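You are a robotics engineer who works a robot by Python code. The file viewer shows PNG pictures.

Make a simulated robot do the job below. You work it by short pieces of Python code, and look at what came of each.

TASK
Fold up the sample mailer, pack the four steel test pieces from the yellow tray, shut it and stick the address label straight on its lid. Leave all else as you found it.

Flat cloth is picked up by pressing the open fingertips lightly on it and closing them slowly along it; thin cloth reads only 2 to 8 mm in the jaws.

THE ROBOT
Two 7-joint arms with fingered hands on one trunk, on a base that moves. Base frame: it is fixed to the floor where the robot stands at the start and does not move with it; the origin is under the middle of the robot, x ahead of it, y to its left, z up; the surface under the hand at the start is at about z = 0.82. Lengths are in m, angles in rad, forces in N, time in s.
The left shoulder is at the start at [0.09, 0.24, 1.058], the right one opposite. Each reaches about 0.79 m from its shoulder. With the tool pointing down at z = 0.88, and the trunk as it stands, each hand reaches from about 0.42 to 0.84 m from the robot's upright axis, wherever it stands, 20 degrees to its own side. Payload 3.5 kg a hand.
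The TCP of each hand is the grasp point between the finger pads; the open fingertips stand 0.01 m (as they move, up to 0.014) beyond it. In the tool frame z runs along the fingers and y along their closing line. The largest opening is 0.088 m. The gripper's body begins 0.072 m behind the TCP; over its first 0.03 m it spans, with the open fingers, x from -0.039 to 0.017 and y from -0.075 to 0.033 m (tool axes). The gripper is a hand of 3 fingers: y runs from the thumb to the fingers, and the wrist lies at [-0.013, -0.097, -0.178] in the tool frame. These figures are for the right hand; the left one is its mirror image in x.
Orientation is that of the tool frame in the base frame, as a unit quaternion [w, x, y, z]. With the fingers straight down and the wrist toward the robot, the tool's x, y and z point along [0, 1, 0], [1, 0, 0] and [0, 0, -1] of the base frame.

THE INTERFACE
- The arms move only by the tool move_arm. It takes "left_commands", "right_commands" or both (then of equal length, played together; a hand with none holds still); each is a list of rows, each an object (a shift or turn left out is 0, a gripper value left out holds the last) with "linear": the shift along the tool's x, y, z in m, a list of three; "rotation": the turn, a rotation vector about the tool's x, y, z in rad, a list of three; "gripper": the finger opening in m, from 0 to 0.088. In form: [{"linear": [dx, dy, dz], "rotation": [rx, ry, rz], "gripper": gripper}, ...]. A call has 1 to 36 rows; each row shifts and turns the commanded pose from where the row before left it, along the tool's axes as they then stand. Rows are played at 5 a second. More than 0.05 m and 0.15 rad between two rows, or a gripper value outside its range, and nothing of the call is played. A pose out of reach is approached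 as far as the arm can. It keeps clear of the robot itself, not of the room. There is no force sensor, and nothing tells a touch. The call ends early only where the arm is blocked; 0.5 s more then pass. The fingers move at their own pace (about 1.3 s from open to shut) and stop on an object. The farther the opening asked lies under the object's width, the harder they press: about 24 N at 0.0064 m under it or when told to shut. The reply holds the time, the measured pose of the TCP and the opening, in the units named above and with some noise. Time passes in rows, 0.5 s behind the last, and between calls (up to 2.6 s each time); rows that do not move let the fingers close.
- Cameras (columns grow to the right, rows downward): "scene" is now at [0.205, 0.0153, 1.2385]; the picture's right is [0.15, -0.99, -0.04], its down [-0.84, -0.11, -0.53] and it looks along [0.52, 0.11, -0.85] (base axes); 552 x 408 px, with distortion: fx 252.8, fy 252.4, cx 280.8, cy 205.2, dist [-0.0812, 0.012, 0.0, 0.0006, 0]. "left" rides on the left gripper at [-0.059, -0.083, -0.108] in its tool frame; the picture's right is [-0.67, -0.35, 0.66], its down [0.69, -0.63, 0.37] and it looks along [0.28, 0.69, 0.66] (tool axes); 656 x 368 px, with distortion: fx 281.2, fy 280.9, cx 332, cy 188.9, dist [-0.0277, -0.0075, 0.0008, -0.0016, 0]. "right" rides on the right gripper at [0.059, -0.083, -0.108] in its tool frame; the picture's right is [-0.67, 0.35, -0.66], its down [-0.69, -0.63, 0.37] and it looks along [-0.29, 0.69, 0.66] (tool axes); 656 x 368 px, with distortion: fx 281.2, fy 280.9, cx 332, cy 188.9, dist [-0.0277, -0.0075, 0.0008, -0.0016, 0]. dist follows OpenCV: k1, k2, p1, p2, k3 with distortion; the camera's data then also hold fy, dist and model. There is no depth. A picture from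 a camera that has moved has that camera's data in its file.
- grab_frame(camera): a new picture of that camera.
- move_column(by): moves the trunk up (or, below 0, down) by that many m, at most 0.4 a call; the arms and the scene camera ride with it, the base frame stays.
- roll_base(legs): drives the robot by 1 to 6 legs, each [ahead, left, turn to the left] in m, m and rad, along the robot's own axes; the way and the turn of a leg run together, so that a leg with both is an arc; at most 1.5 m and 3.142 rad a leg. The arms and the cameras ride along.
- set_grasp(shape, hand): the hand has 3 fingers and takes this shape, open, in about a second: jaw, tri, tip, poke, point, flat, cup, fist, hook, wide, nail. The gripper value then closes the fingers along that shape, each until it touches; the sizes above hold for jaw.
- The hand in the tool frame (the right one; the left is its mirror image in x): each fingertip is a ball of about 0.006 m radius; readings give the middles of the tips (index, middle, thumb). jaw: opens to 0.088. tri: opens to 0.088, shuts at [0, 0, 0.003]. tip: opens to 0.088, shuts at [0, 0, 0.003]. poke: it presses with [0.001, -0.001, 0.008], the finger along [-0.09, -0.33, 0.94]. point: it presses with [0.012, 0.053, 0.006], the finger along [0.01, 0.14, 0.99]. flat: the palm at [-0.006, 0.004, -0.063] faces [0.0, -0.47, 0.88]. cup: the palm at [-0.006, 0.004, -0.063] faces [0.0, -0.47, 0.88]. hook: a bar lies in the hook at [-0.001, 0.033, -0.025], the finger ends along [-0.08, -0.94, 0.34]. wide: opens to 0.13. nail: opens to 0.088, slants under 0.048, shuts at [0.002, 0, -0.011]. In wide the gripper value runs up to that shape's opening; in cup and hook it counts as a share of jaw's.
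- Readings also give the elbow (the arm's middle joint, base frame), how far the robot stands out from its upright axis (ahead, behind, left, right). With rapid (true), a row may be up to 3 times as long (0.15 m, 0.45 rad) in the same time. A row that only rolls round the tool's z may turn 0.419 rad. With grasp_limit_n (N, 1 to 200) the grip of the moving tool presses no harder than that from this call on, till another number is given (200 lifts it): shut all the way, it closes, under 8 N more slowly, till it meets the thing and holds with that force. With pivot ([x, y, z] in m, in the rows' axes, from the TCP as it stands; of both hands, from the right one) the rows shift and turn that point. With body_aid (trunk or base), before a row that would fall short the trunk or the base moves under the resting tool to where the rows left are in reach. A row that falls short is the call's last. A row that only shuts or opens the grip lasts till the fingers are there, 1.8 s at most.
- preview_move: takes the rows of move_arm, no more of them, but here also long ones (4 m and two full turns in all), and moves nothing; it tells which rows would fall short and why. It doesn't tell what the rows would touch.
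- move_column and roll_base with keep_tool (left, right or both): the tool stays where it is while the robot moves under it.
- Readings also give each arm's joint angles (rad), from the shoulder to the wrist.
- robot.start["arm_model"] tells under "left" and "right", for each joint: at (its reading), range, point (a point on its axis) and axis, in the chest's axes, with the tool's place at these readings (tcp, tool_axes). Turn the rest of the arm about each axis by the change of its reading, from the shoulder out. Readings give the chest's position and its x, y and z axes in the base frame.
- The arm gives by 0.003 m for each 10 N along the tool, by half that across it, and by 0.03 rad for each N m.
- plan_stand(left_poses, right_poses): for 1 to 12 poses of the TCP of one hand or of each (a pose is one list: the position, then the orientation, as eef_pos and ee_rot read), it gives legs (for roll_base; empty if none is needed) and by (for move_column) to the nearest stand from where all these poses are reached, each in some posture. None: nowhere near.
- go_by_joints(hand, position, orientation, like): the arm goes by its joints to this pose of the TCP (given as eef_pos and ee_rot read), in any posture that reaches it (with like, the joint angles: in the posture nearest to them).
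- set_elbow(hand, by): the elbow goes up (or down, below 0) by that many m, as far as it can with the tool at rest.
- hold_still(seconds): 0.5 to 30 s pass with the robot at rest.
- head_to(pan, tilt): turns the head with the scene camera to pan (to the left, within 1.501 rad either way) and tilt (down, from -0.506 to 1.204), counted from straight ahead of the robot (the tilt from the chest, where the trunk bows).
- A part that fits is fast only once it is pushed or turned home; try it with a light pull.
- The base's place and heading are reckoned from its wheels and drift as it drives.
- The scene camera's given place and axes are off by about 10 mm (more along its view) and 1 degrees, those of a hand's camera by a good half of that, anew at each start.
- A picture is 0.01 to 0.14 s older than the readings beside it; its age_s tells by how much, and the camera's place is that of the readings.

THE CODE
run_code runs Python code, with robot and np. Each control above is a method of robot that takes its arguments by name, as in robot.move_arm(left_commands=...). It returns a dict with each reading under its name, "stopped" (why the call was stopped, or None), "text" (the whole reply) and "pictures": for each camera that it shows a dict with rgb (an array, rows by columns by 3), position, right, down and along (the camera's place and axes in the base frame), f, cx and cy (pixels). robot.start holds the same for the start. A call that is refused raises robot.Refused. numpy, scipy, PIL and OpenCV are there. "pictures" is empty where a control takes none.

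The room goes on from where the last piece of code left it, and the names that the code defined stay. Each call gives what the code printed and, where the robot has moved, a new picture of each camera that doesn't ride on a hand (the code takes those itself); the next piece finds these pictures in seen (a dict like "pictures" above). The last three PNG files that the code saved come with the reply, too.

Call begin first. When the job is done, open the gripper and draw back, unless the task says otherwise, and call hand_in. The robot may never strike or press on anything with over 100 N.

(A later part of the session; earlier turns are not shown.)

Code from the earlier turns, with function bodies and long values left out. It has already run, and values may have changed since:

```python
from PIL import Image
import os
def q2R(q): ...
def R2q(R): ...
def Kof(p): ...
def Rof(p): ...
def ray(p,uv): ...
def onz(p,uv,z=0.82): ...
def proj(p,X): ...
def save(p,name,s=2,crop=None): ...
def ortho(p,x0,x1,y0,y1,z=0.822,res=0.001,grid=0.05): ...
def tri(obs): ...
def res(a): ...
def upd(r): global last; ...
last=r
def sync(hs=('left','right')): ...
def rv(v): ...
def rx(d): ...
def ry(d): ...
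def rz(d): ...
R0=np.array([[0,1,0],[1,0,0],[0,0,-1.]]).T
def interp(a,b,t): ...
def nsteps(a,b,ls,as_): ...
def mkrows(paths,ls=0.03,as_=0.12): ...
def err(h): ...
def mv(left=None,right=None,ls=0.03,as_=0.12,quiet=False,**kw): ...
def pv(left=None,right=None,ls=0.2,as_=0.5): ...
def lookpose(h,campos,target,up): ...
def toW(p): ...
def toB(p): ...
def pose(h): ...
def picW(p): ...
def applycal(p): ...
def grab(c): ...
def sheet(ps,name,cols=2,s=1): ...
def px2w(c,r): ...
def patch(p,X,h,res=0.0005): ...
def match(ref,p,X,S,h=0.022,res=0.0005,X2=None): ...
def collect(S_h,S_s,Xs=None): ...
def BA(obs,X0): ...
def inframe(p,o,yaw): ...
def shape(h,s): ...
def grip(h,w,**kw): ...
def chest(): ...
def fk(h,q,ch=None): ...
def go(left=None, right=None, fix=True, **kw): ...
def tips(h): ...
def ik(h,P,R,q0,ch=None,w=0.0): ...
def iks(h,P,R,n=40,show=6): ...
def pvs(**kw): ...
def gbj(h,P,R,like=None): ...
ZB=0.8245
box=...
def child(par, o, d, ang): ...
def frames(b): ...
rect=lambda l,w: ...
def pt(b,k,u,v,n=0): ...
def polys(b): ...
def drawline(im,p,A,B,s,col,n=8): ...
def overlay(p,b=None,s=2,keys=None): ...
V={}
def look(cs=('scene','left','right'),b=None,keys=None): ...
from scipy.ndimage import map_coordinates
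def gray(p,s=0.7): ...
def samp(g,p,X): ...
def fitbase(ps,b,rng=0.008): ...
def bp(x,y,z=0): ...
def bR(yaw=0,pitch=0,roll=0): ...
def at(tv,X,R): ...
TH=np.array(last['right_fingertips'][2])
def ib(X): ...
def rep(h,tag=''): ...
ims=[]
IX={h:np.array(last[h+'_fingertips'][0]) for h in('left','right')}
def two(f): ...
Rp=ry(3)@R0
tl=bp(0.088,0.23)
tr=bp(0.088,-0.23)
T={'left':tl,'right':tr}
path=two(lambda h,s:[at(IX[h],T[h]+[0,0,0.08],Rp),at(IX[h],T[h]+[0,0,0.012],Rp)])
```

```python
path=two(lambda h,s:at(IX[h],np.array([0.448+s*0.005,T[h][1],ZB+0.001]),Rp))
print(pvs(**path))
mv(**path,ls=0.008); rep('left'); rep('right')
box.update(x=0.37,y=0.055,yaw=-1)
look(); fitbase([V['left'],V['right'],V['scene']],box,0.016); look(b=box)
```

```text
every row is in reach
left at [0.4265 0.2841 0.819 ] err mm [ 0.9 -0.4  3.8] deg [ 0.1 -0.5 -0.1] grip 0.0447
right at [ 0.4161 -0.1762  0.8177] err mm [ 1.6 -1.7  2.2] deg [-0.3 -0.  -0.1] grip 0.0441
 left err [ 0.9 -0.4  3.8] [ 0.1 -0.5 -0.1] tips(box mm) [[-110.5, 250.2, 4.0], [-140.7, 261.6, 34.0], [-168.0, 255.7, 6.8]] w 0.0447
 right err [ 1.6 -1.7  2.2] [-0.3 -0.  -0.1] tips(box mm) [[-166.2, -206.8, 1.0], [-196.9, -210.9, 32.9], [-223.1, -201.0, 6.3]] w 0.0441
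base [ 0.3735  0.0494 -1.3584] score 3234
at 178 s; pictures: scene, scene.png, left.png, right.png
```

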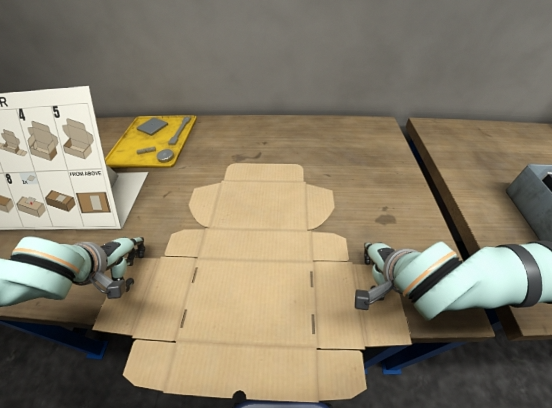

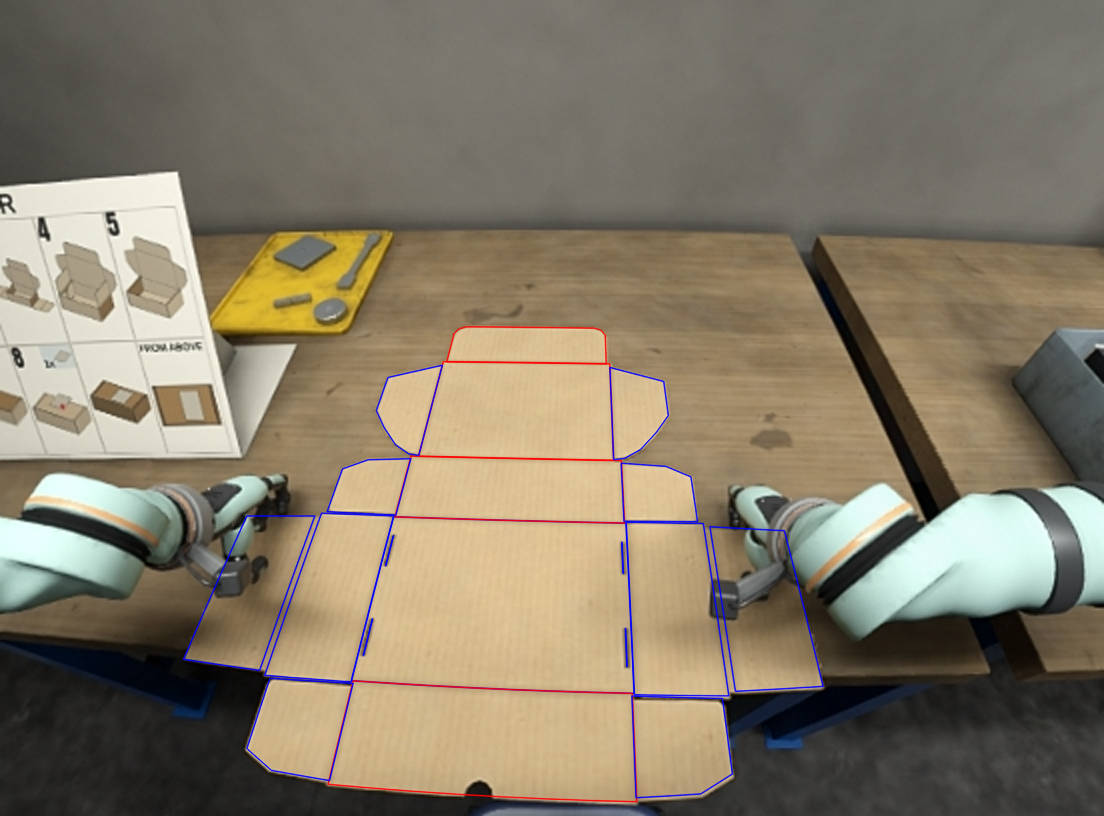

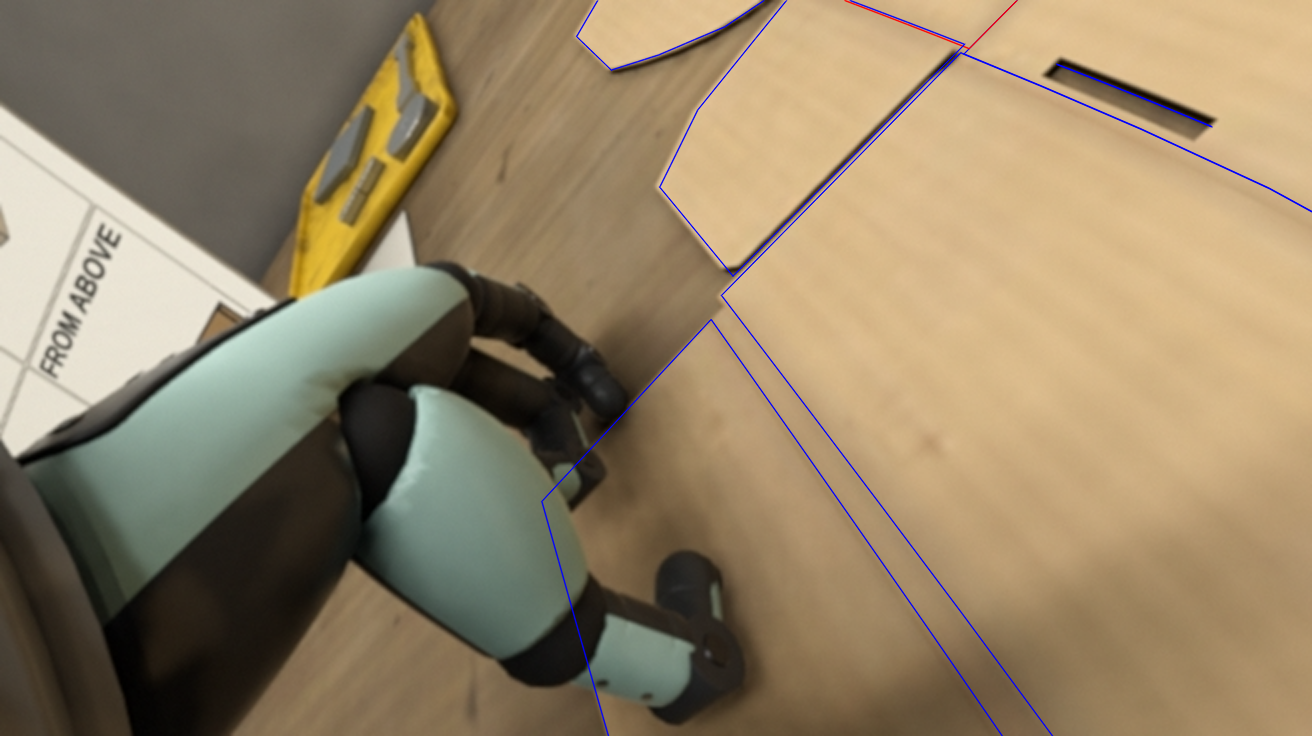

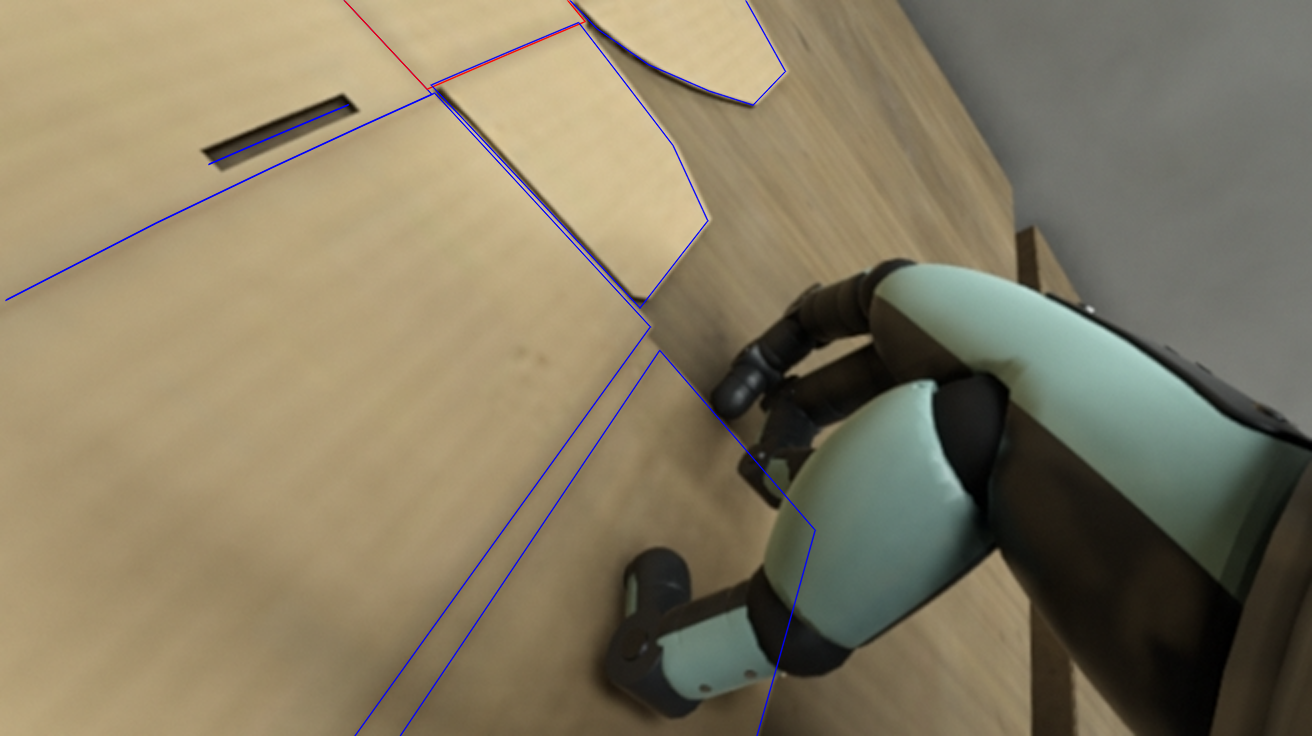

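```python
mv(**two(lambda h,s:at(IX[h],np.array([0.436+s*0.005,T[h][1],ZB+0.001]),Rp)),ls=0.004)
mv(**two(lambda h,s:[at(IX[h],np.array([0.442+s*0.005,T[h][1],ZB+0.001]),Rp),at(IX[h],np.array([0.45+s*0.005,T[h][1],ZB+0.12]),Rp)]),ls=0.02)
box['x']-=0.012
upd(robot.roll_base(legs=[[-0.24,0.045,0]])); sync(); print(last['robot x, y, heading'])
def robotW(): 
    x,y,h=last['robot x, y, heading']; return toW([x,y,0]), np.degrees(h-0.242)
print(robotW())
upd(robot.head_to(pan=0,tilt=0.62))
go(left=(np.array([0.31,0.19,0.97]),rz(-15)@R0),right=(np.array([0.31,-0.10,0.97]),rz(15)@R0))
look(); fitbase([V['left'],V['right']],box,0.016); look(b=box)
```

```text
left at [0.4143 0.2829 0.8173] err mm [ 0.6 -1.6  2.1] deg [ 0.2 -0.3 -0.2] grip 0.0438
right at [ 0.4025 -0.1773  0.8172] err mm [-0.  -2.8  1.7] deg [-0.2  0.3  0.1] grip 0.045
left at [0.4284 0.2818 0.9334] err mm [ 0.8 -2.6 -0.8] deg [ 0.  -0.1 -0.1] grip 0.0452
right at [ 0.417  -0.1759  0.9357] err mm [ 0.5 -1.3  1.2] deg [-0.3  0.1  0. ] grip 0.0454
[-0.2407, -0.4063, 0.239]
(array([-0.2341,  0.0428,  0.    ]), np.float64(-0.17188733853924712))
left at [0.3102 0.1903 0.9691] err mm [ 0.2  0.3 -0.9] deg [-0.2 -0.1  0.2] grip 0.0452
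right at [ 0.3107 -0.0994  0.9723] err mm [0.7 0.6 2.3] deg [-0.2 -0.2  0.5] grip 0.0454
base [ 0.3583  0.0481 -1.3322] score 5795
at 188 s; pictures: scene, scene.png, left.png, right.png
```

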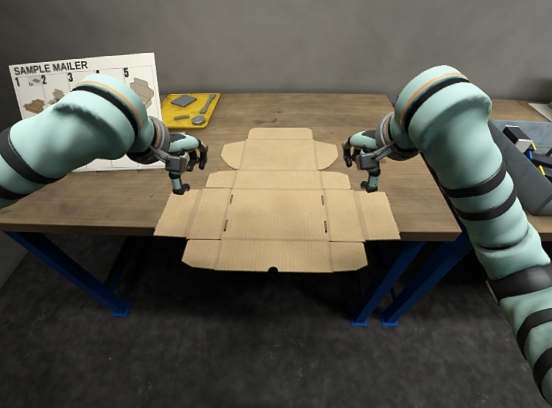

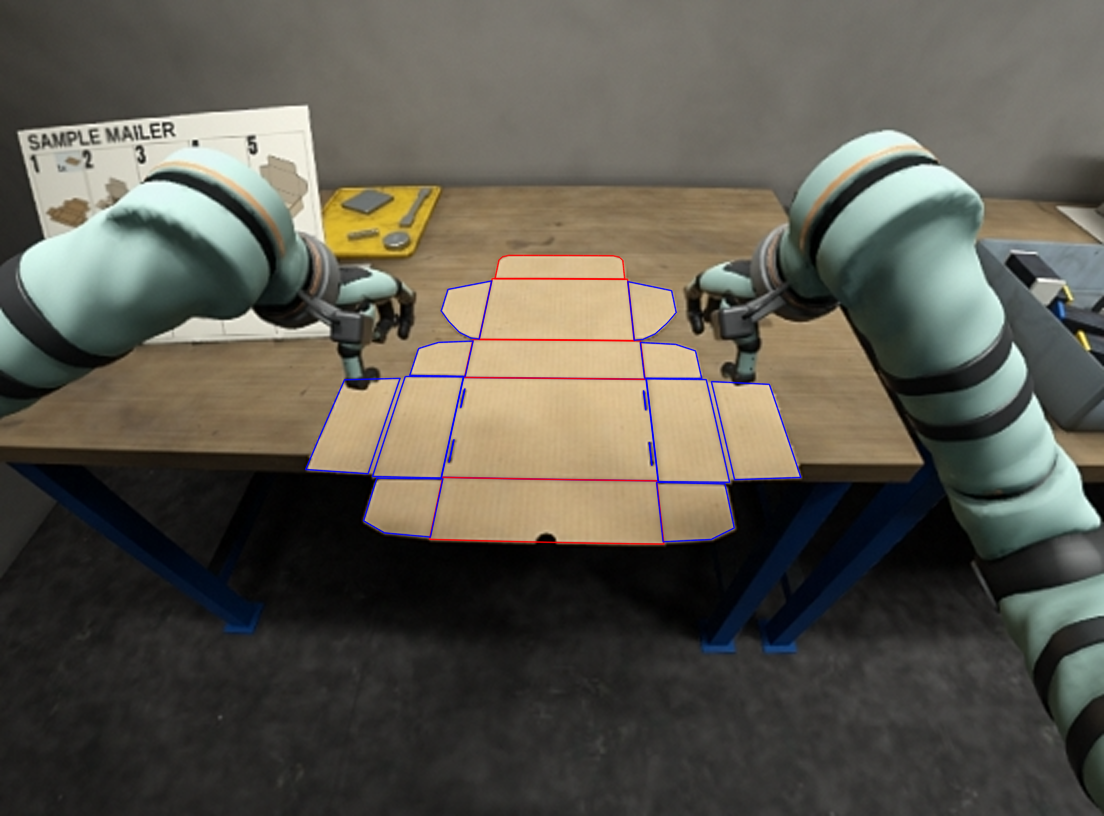

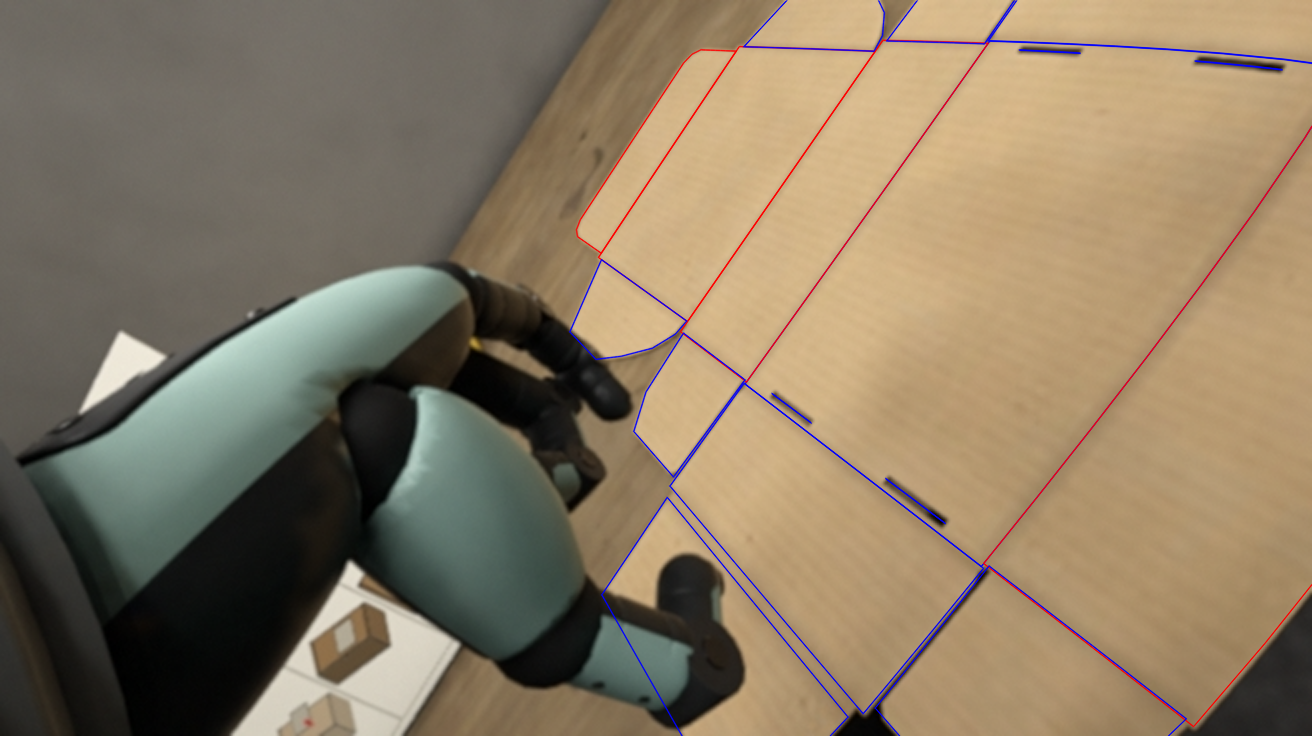

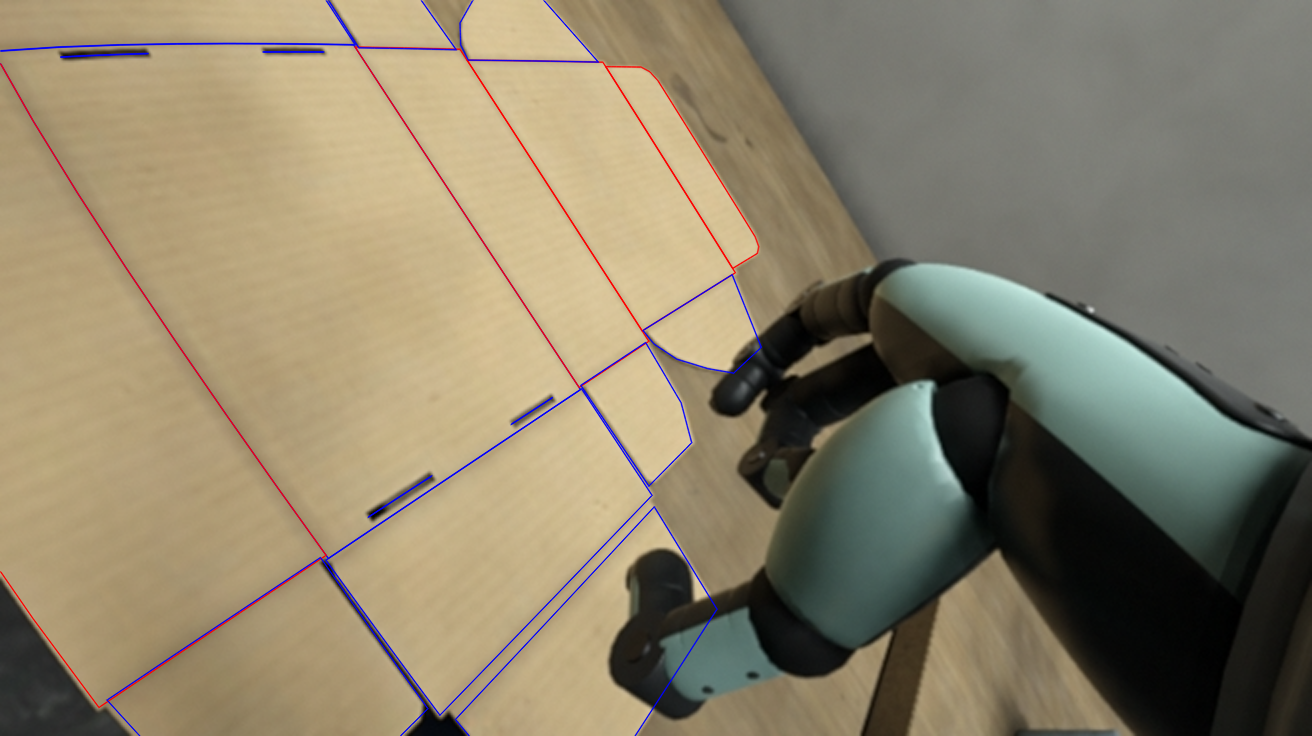

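```python
shape('left','jaw')
go(left=[(bp(0.03,0.04,0.07),bR(-90,-2)),(bp(0.03,0.04,0.014),bR(-90,-2))])
mv(left=(bp(0.03,0.04,0.0),None),ls=0.004); rep('left')
TH=np.array(last['right_fingertips'][2])
def wallpt(k,ang,u,v,n,b=None):
    b=dict(b or box); b[k]=ang; return pt(b,k,u,v,n)
R=bR(0,25)
path=[at(TH,bp(-0.18,-0.05,0.08),R),at(TH,bp(-0.18,-0.05,-0.012),R),at(TH,bp(-0.138,-0.05,-0.012),R)]
print(pvs(right=path)); go(right=path); rep('right')
mv(right=[at(TH,wallpt('F',a,0.060,0.05,-0.007),R) for a in range(0,46,5)],ls=0.008); rep('right')
box['F']=45; look(b=box)
```

```text
left at [0.3898 0.0858 0.8397] err mm [ 0.6 -1.6  1.2] deg [ 0.2 -0.  -0.1] grip 0.0808
left at [0.3894 0.0854 0.833 ] err mm [ 0.2 -2.   8.5] deg [-1.2 -0.5 -0. ] grip 0.08
 left err [ 0.2 -2.   8.5] [-1.2 -0.5 -0. ] tips(box mm) [[25.8, -11.7, 4.9], [38.9, -12.4, 4.4], [29.5, 87.3, 8.2]] w 0.08
every row is in reach
right at [ 0.2507 -0.0001  0.8144] err mm [ 0.  -0.4 -1.1] deg [-0.2 -0.1  0.1] grip 0.045
 right err [ 0.  -0.4 -1.1] [-0.2 -0.1  0.1] tips(box mm) [[-84.0, -50.6, 11.3], [-126.0, -58.0, 24.5], [-136.8, -50.8, -11.0]] w 0.045
right at [ 0.2624 -0.0002  0.8624] err mm [-1.4 -0.2 -1.9] deg [-0.1 -0.2  0.1] grip 0.0454
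 right err [-1.4 -0.2 -1.9] [-0.1 -0.2  0.1] tips(box mm) [[-72.4, -50.5, 59.3], [-114.4, -57.9, 72.5], [-125.4, -50.6, 35.2]] w 0.0454
at 203 s; pictures: scene, scene.png, left.png, right.png
```

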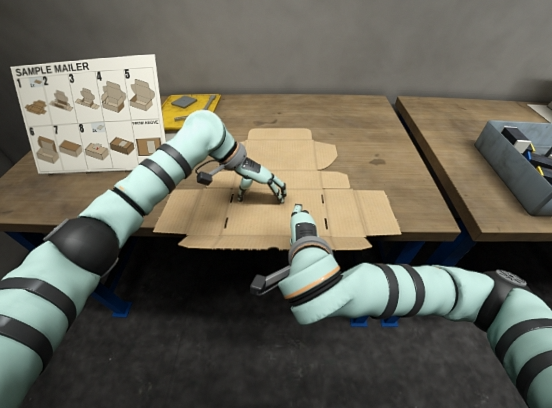

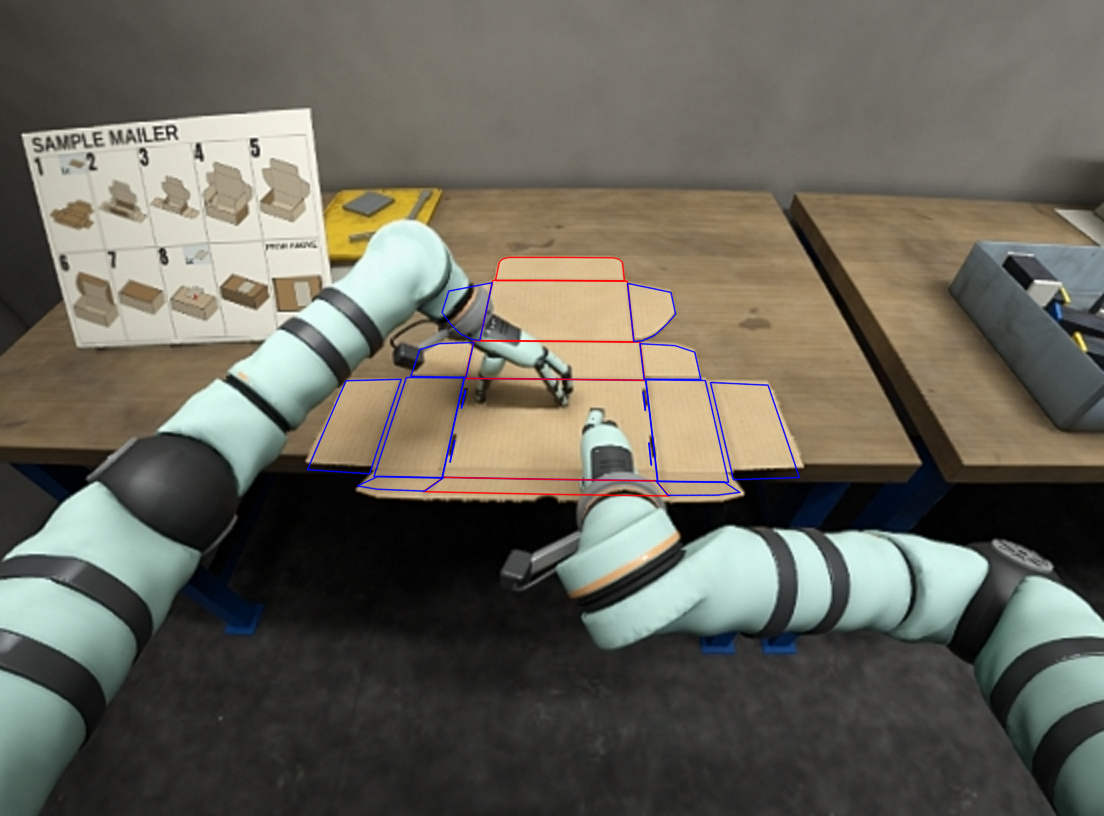

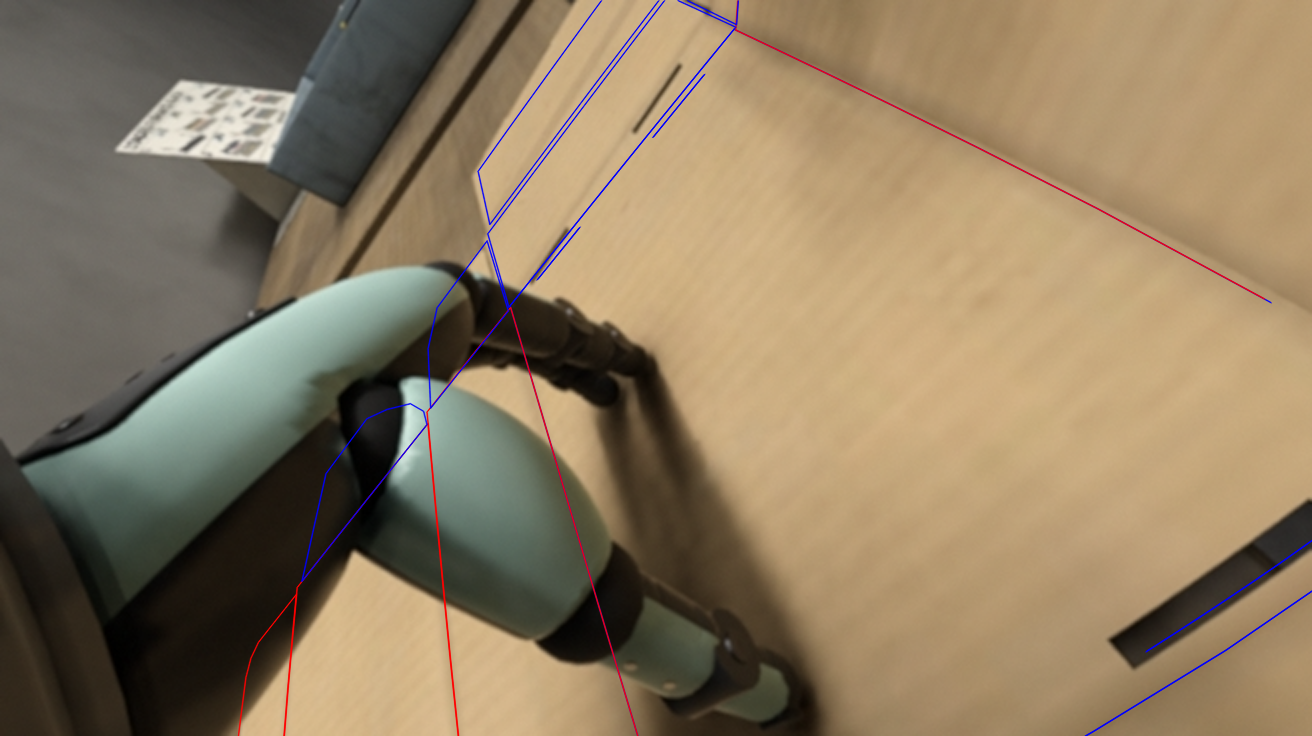

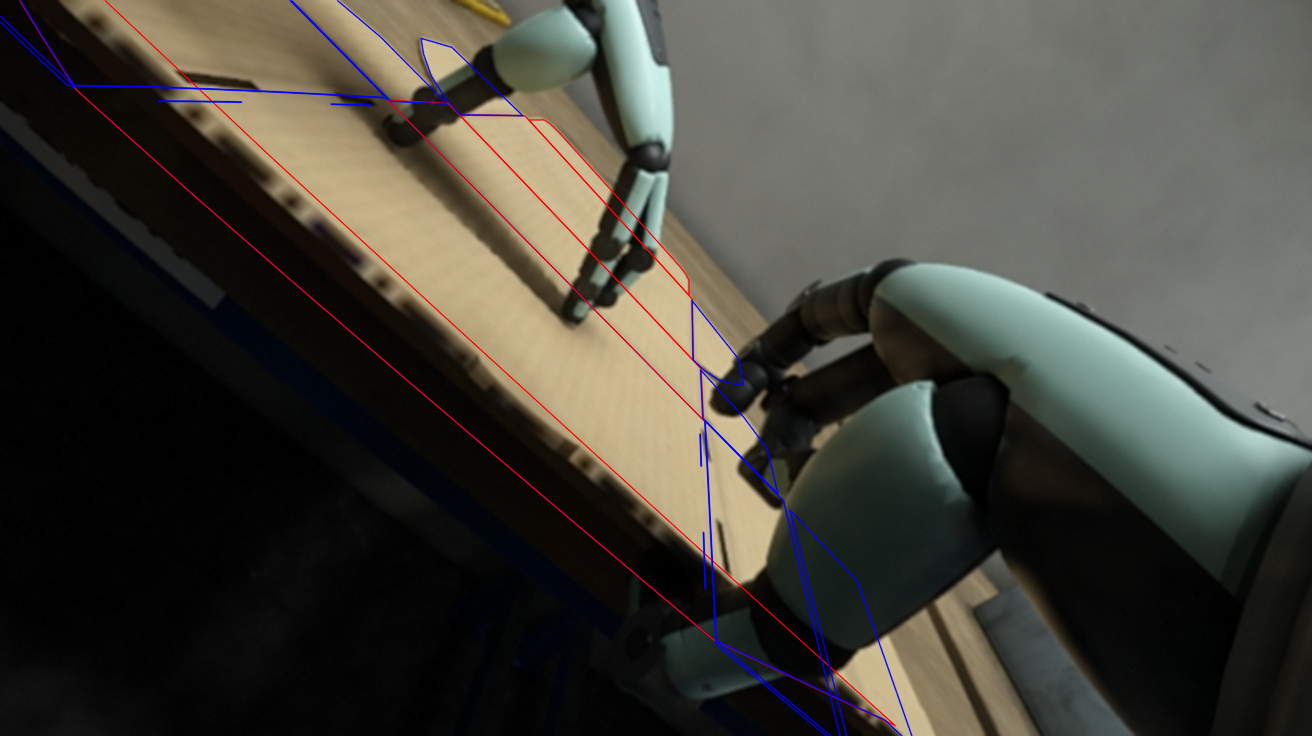

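```python
mv(right=[at(TH,wallpt('F',a,0.060,0.05,-0.007),R) for a in range(50,91,5)],ls=0.008); rep('right'); rep('left')
box['F']=90; look(b=box)
```

```text
right at [ 0.3043 -0.0006  0.8852] err mm [ 0.1  0.3 -1.6] deg [-0.2 -0.1  0.1] grip 0.0459
 right err [ 0.1  0.3 -1.6] [-0.2 -0.1  0.1] tips(box mm) [[-30.4, -49.9, 82.1], [-72.4, -57.4, 95.3], [-84.5, -50.6, 58.5]] w 0.0459
 left err [ 0.9 -3.3  9.2] [-1.7 -0.6  0.4] tips(box mm) [[27.0, -13.0, 6.1], [40.0, -13.2, 6.2], [29.9, 86.1, 8.4]] w 0.0804
at 209 s; pictures: scene, scene.png, left.png, right.png
```

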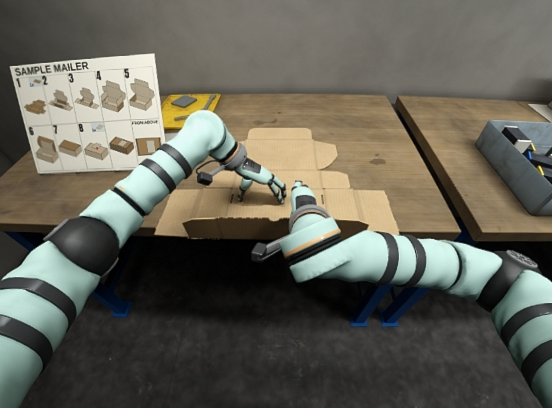

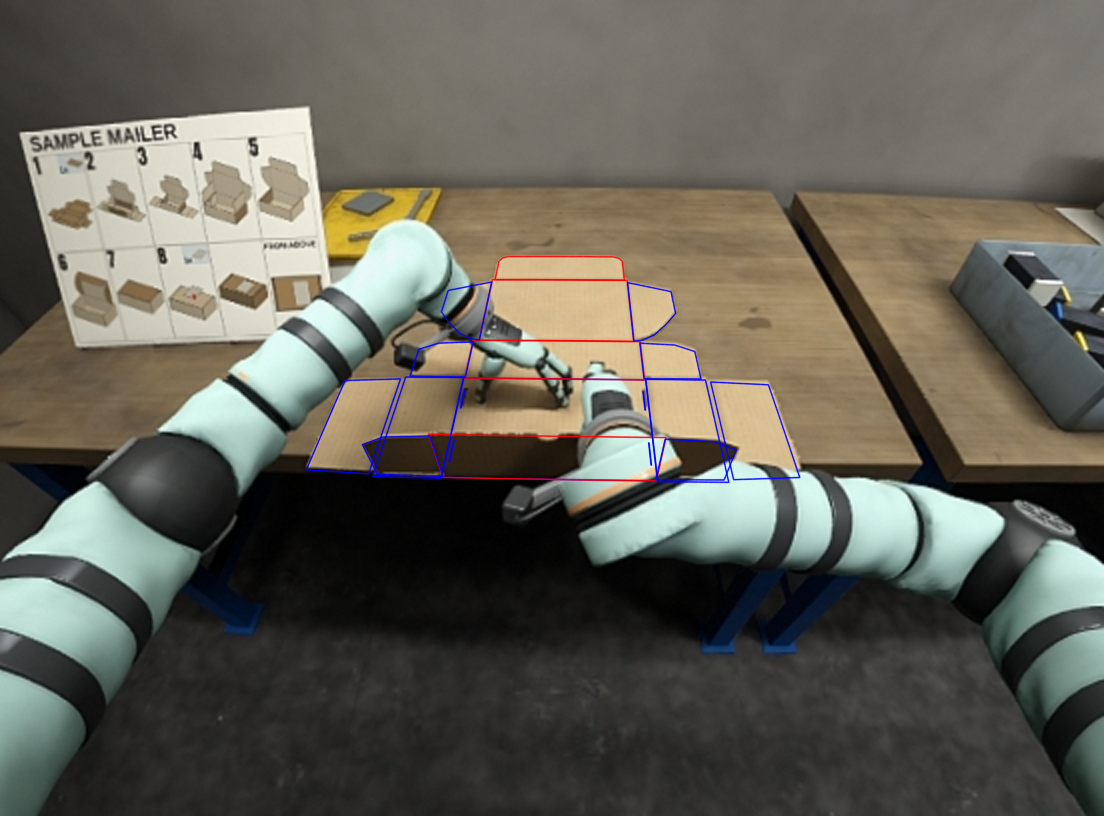

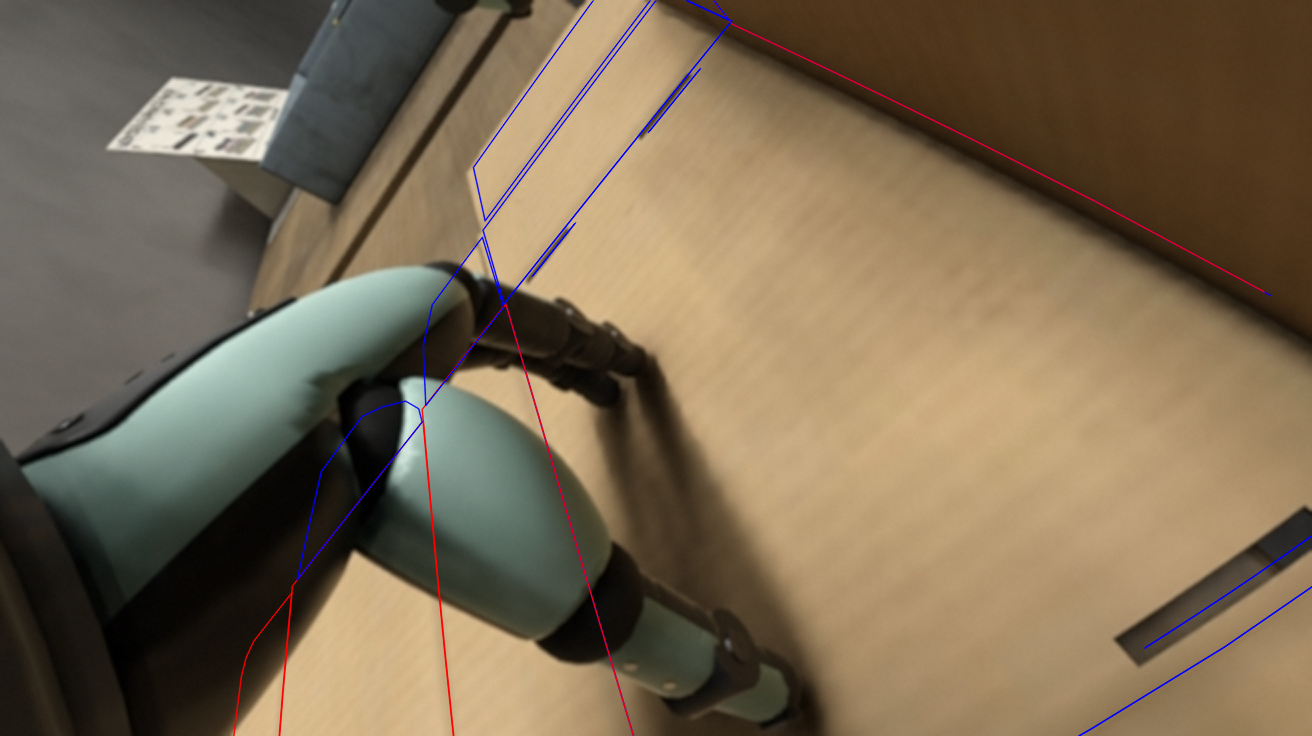

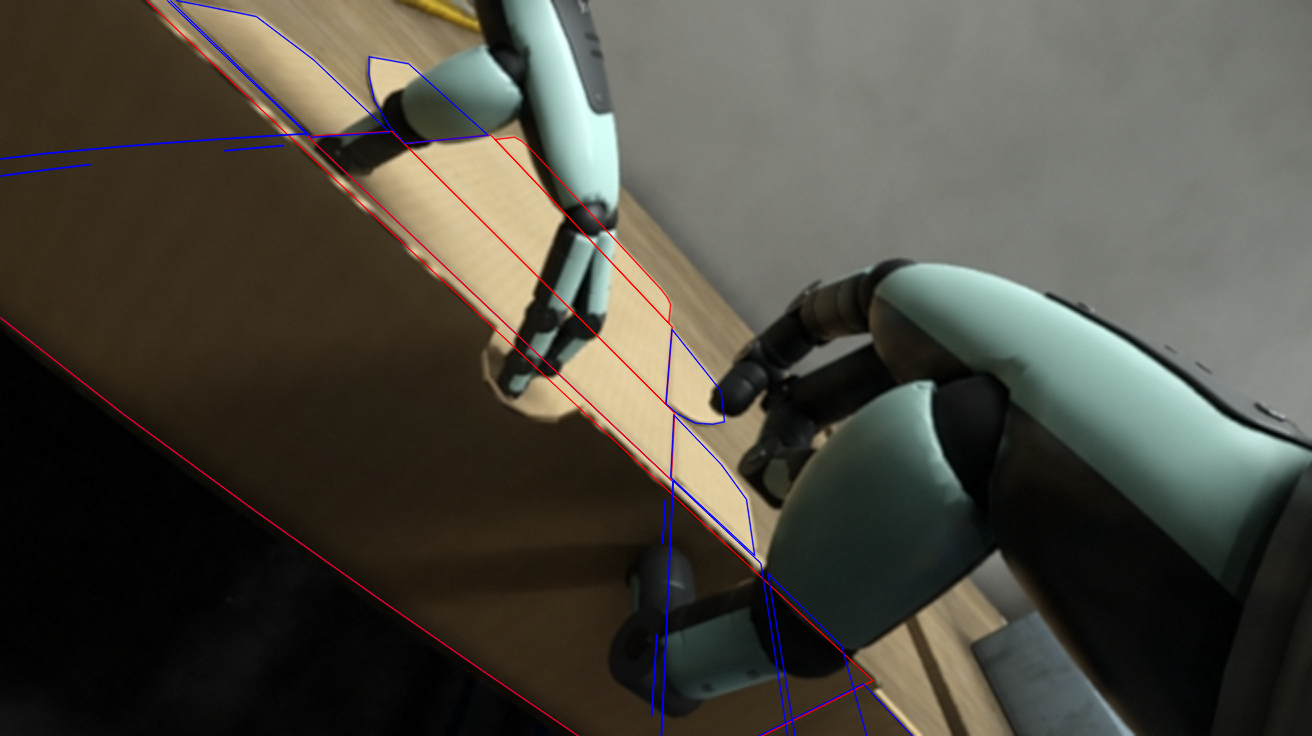

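```python
def edgepts(b,keys,step=0.006):
    P=polys(b); out=[]
    for k in keys:
        Q=P[k]
        for i in range(len(Q)-1):
            A,B=Q[i],Q[i+1]; n=max(1,int(np.linalg.norm(B-A)/step))
            for t in (np.arange(n)+0.5)/n: out.append((A+(B-A)*t,(B-A)/np.linalg.norm(B-A)))
    return np.array([o[0] for o in out]),np.array([o[1] for o in out])
def escore(b,keys,ps,gs):
    X,D=edgepts(b,keys); tot=0
    for p,g in zip(ps,gs):
        c=(X-p['position'])@Rof(p); ok=(c[:,2]>0.02)&(np.hypot(c[:,0],c[:,1])<1.7*c[:,2])
        uv=proj(p,X); d=proj(p,X+D*0.001)-uv; n=np.c_[-d[:,1],d[:,0]]; n/=np.linalg.norm(n,axis=1,keepdims=True)+1e-9
        f=lambda u:map_coordinates(g,[u[:,1],u[:,0]],order=1,cval=np.nan)
        v=np.abs(f(uv+n)-f(uv-n)); tot+=np.nansum(np.sqrt(np.clip(v[ok],0,60)))
    return tot
def fitang(k,lo,hi,keys=None,cs=('scene','left','right'),b=None,step=1,setit=True):
    b=b or box; ps=[V[c] for c in cs]; gs=[gray(p,0.6) for p in ps]
    A=np.arange(lo,hi+1e-6,step); sc=np.array([escore(dict(b,**{k:a}),keys or [k],ps,gs) for a in A])
    pk=[i for i in range(len(A)) if sc[i]==sc[max(0,i-3):i+4].max()]; pk.sort(key=lambda i:-sc[i])
    print(k,[(float(A[i]),int(sc[i])) for i in pk[:3]],'median',int(np.median(sc)))
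    if setit: b[k]=float(A[pk[0]])
def show(b=None,cs=('scene','left','right'),keys=None):
    for c in cs: Image.fromarray(overlay(V[c],b,keys=keys)).save(c+'.png')
mv(right=[at(TH,wallpt('F',a,0.060,0.05,-0.007),R) for a in range(80,19,-10)],ls=0.012); rep('right'); rep('left')
look(); fitbase([V['left'],V['scene']],box,0.004); fitang('F',10,100,['F','FL','FR']); show(box)
```

```text
right at [0.2543 0.0007 0.8402] err mm [ 1.9  0.4 -0.5] deg [-0.1 -0.1 -0.1] grip 0.0455
 right err [ 1.9  0.4 -0.5] [-0.1 -0.1 -0.1] tips(box mm) [[-80.5, -49.8, 37.1], [-123.0, -56.7, 51.5], [-133.7, -49.6, 13.5]] w 0.0455
 left err [ 0.6 -2.2  8.2] [-1.3 -0.6  0.2] tips(box mm) [[26.5, -11.8, 4.7], [39.5, -12.1, 4.9], [29.8, 87.2, 7.8]] w 0.0804
base [ 0.3601  0.0465 -0.4262] score 2963
F [(41.0, 907), (57.0, 635), (27.0, 483)] median 435
at 214 s; pictures: scene, scene.png, left.png, right.png
```

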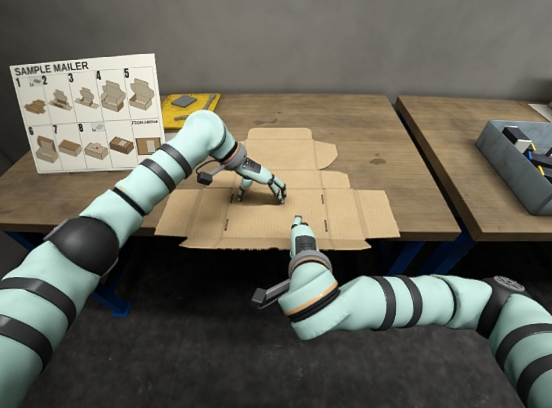

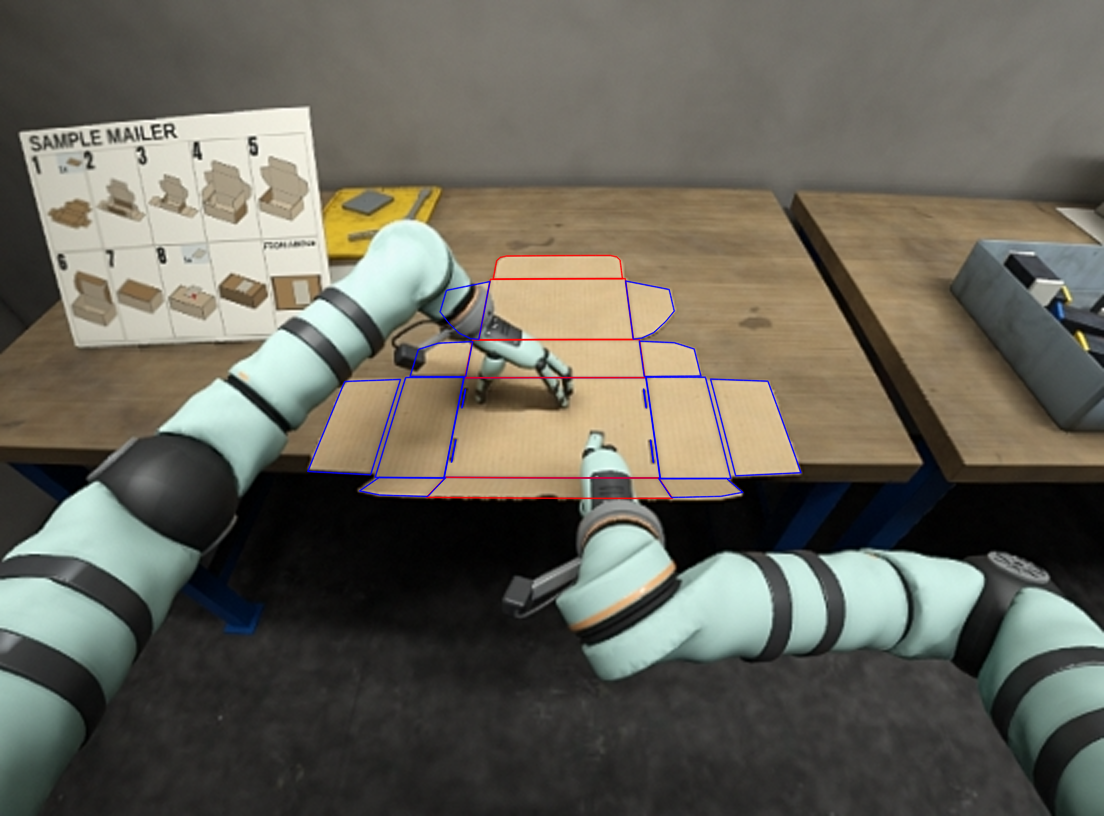

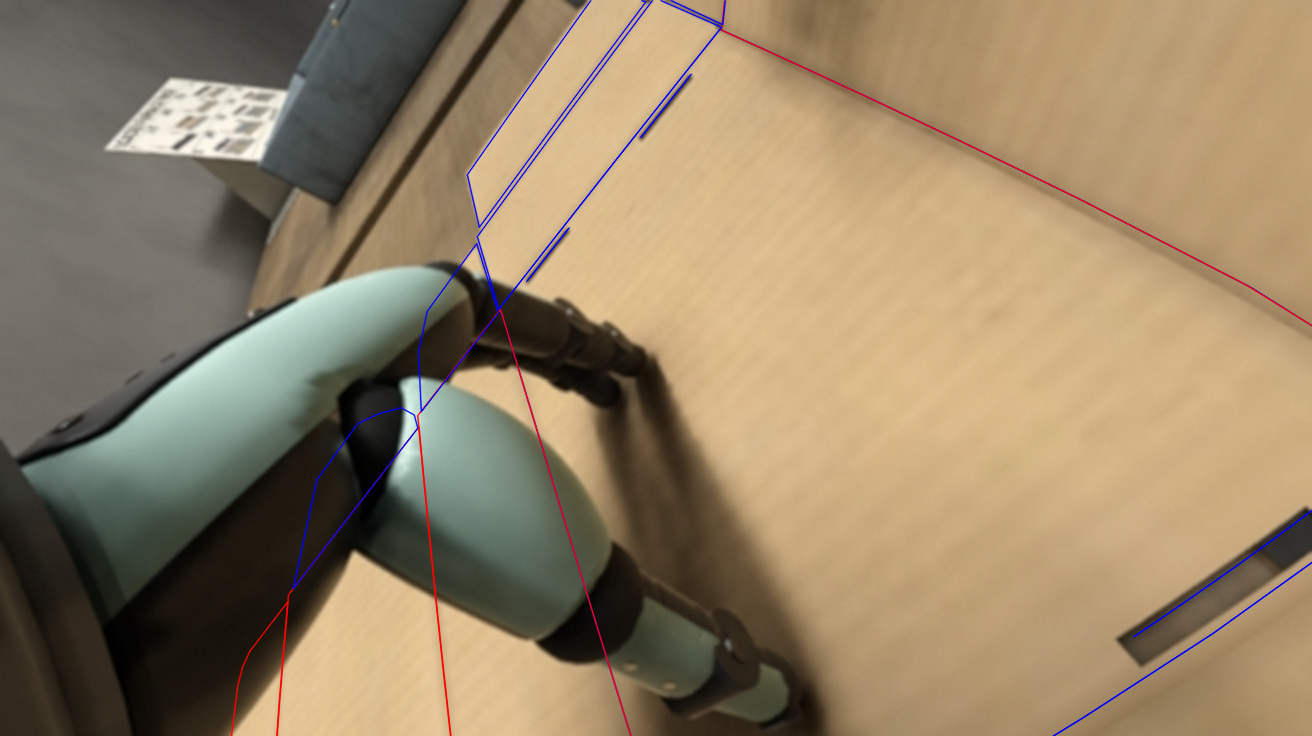

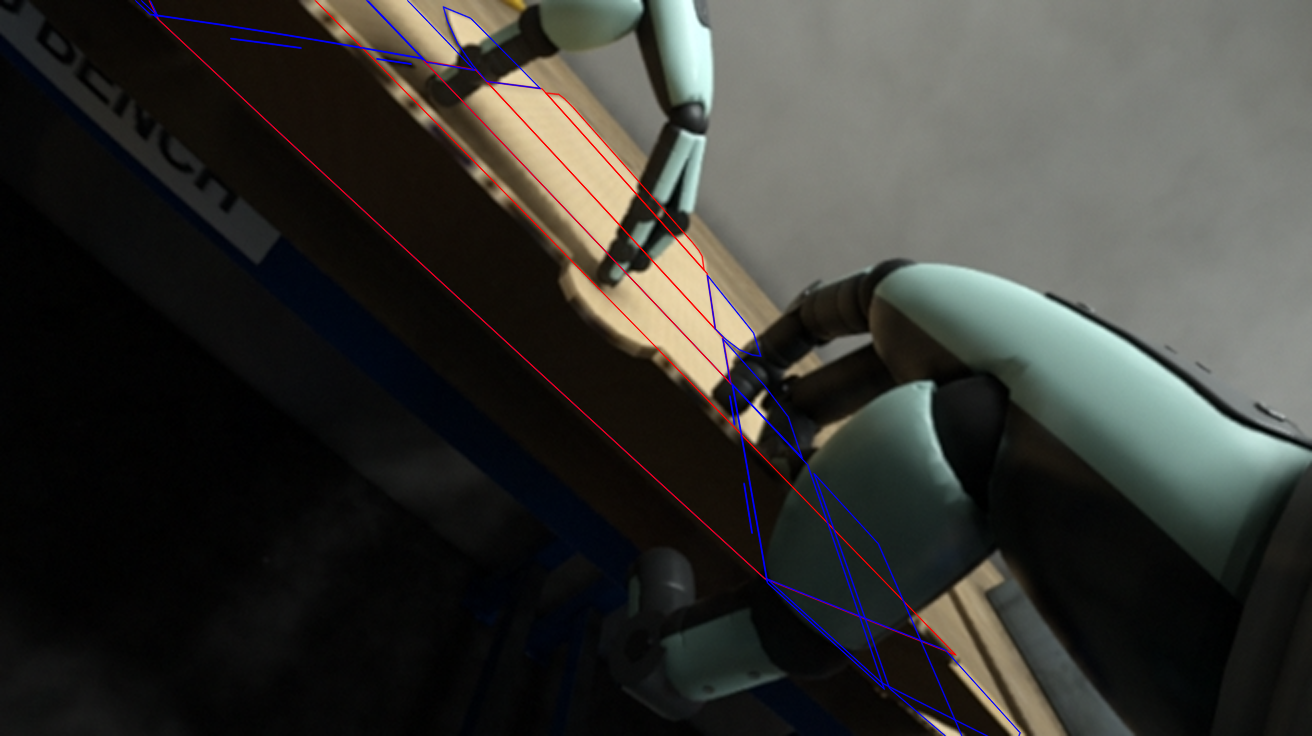

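```python
mv(right=[at(TH,wallpt('F',a,0.060,0.07,-0.007),R) for a in range(30,131,10)],ls=0.012); rep('right'); rep('left')
look(); fitbase([V['left'],V['scene']],box,0.004); fitang('F',90,150,['F','FL','FR']); show(box,('scene',)); os.replace('scene.png','a.png')
mv(right=[at(TH,wallpt('F',a,u,0.07,-0.007),R) for a,u in ((120,0.062),(110,0.066),(100,0.07),(90,0.074),(80,0.08),(70,0.095),(70,0.12))],ls=0.012)
look(); fitang('F',30,130,['F','FL','FR']); show(box,('scene','right'))
```

```text
right at [ 0.3463 -0.0246  0.878 ] err mm [-0.5 -0.4  0.8] deg [-0.   0.1  0. ] grip 0.0451
 right err [-0.5 -0.4  0.8] [-0.   0.1  0. ] tips(box mm) [[9.2, -71.6, 74.8], [-33.3, -77.9, 89.3], [-45.3, -70.0, 51.9]] w 0.0451
 left err [ 0.3 -2.1  8.4] [-1.3 -0.6  0.2] tips(box mm) [[24.2, -10.6, 4.9], [37.2, -11.0, 5.1], [29.1, 88.3, 8.0]] w 0.0807
base [ 0.3615  0.0472 -1.1362] score 841
F [(130.0, 845), (137.0, 831), (146.0, 727)] median 675
right at [ 0.2683 -0.0194  0.937 ] err mm [ 1.8  2.  -0.2] deg [-0.1 -0.1 -0.1] grip 0.0452
F [(94.0, 842), (124.0, 697), (115.0, 695)] median 493
at 228 s; pictures: scene, left.png, scene.png, right.png
```

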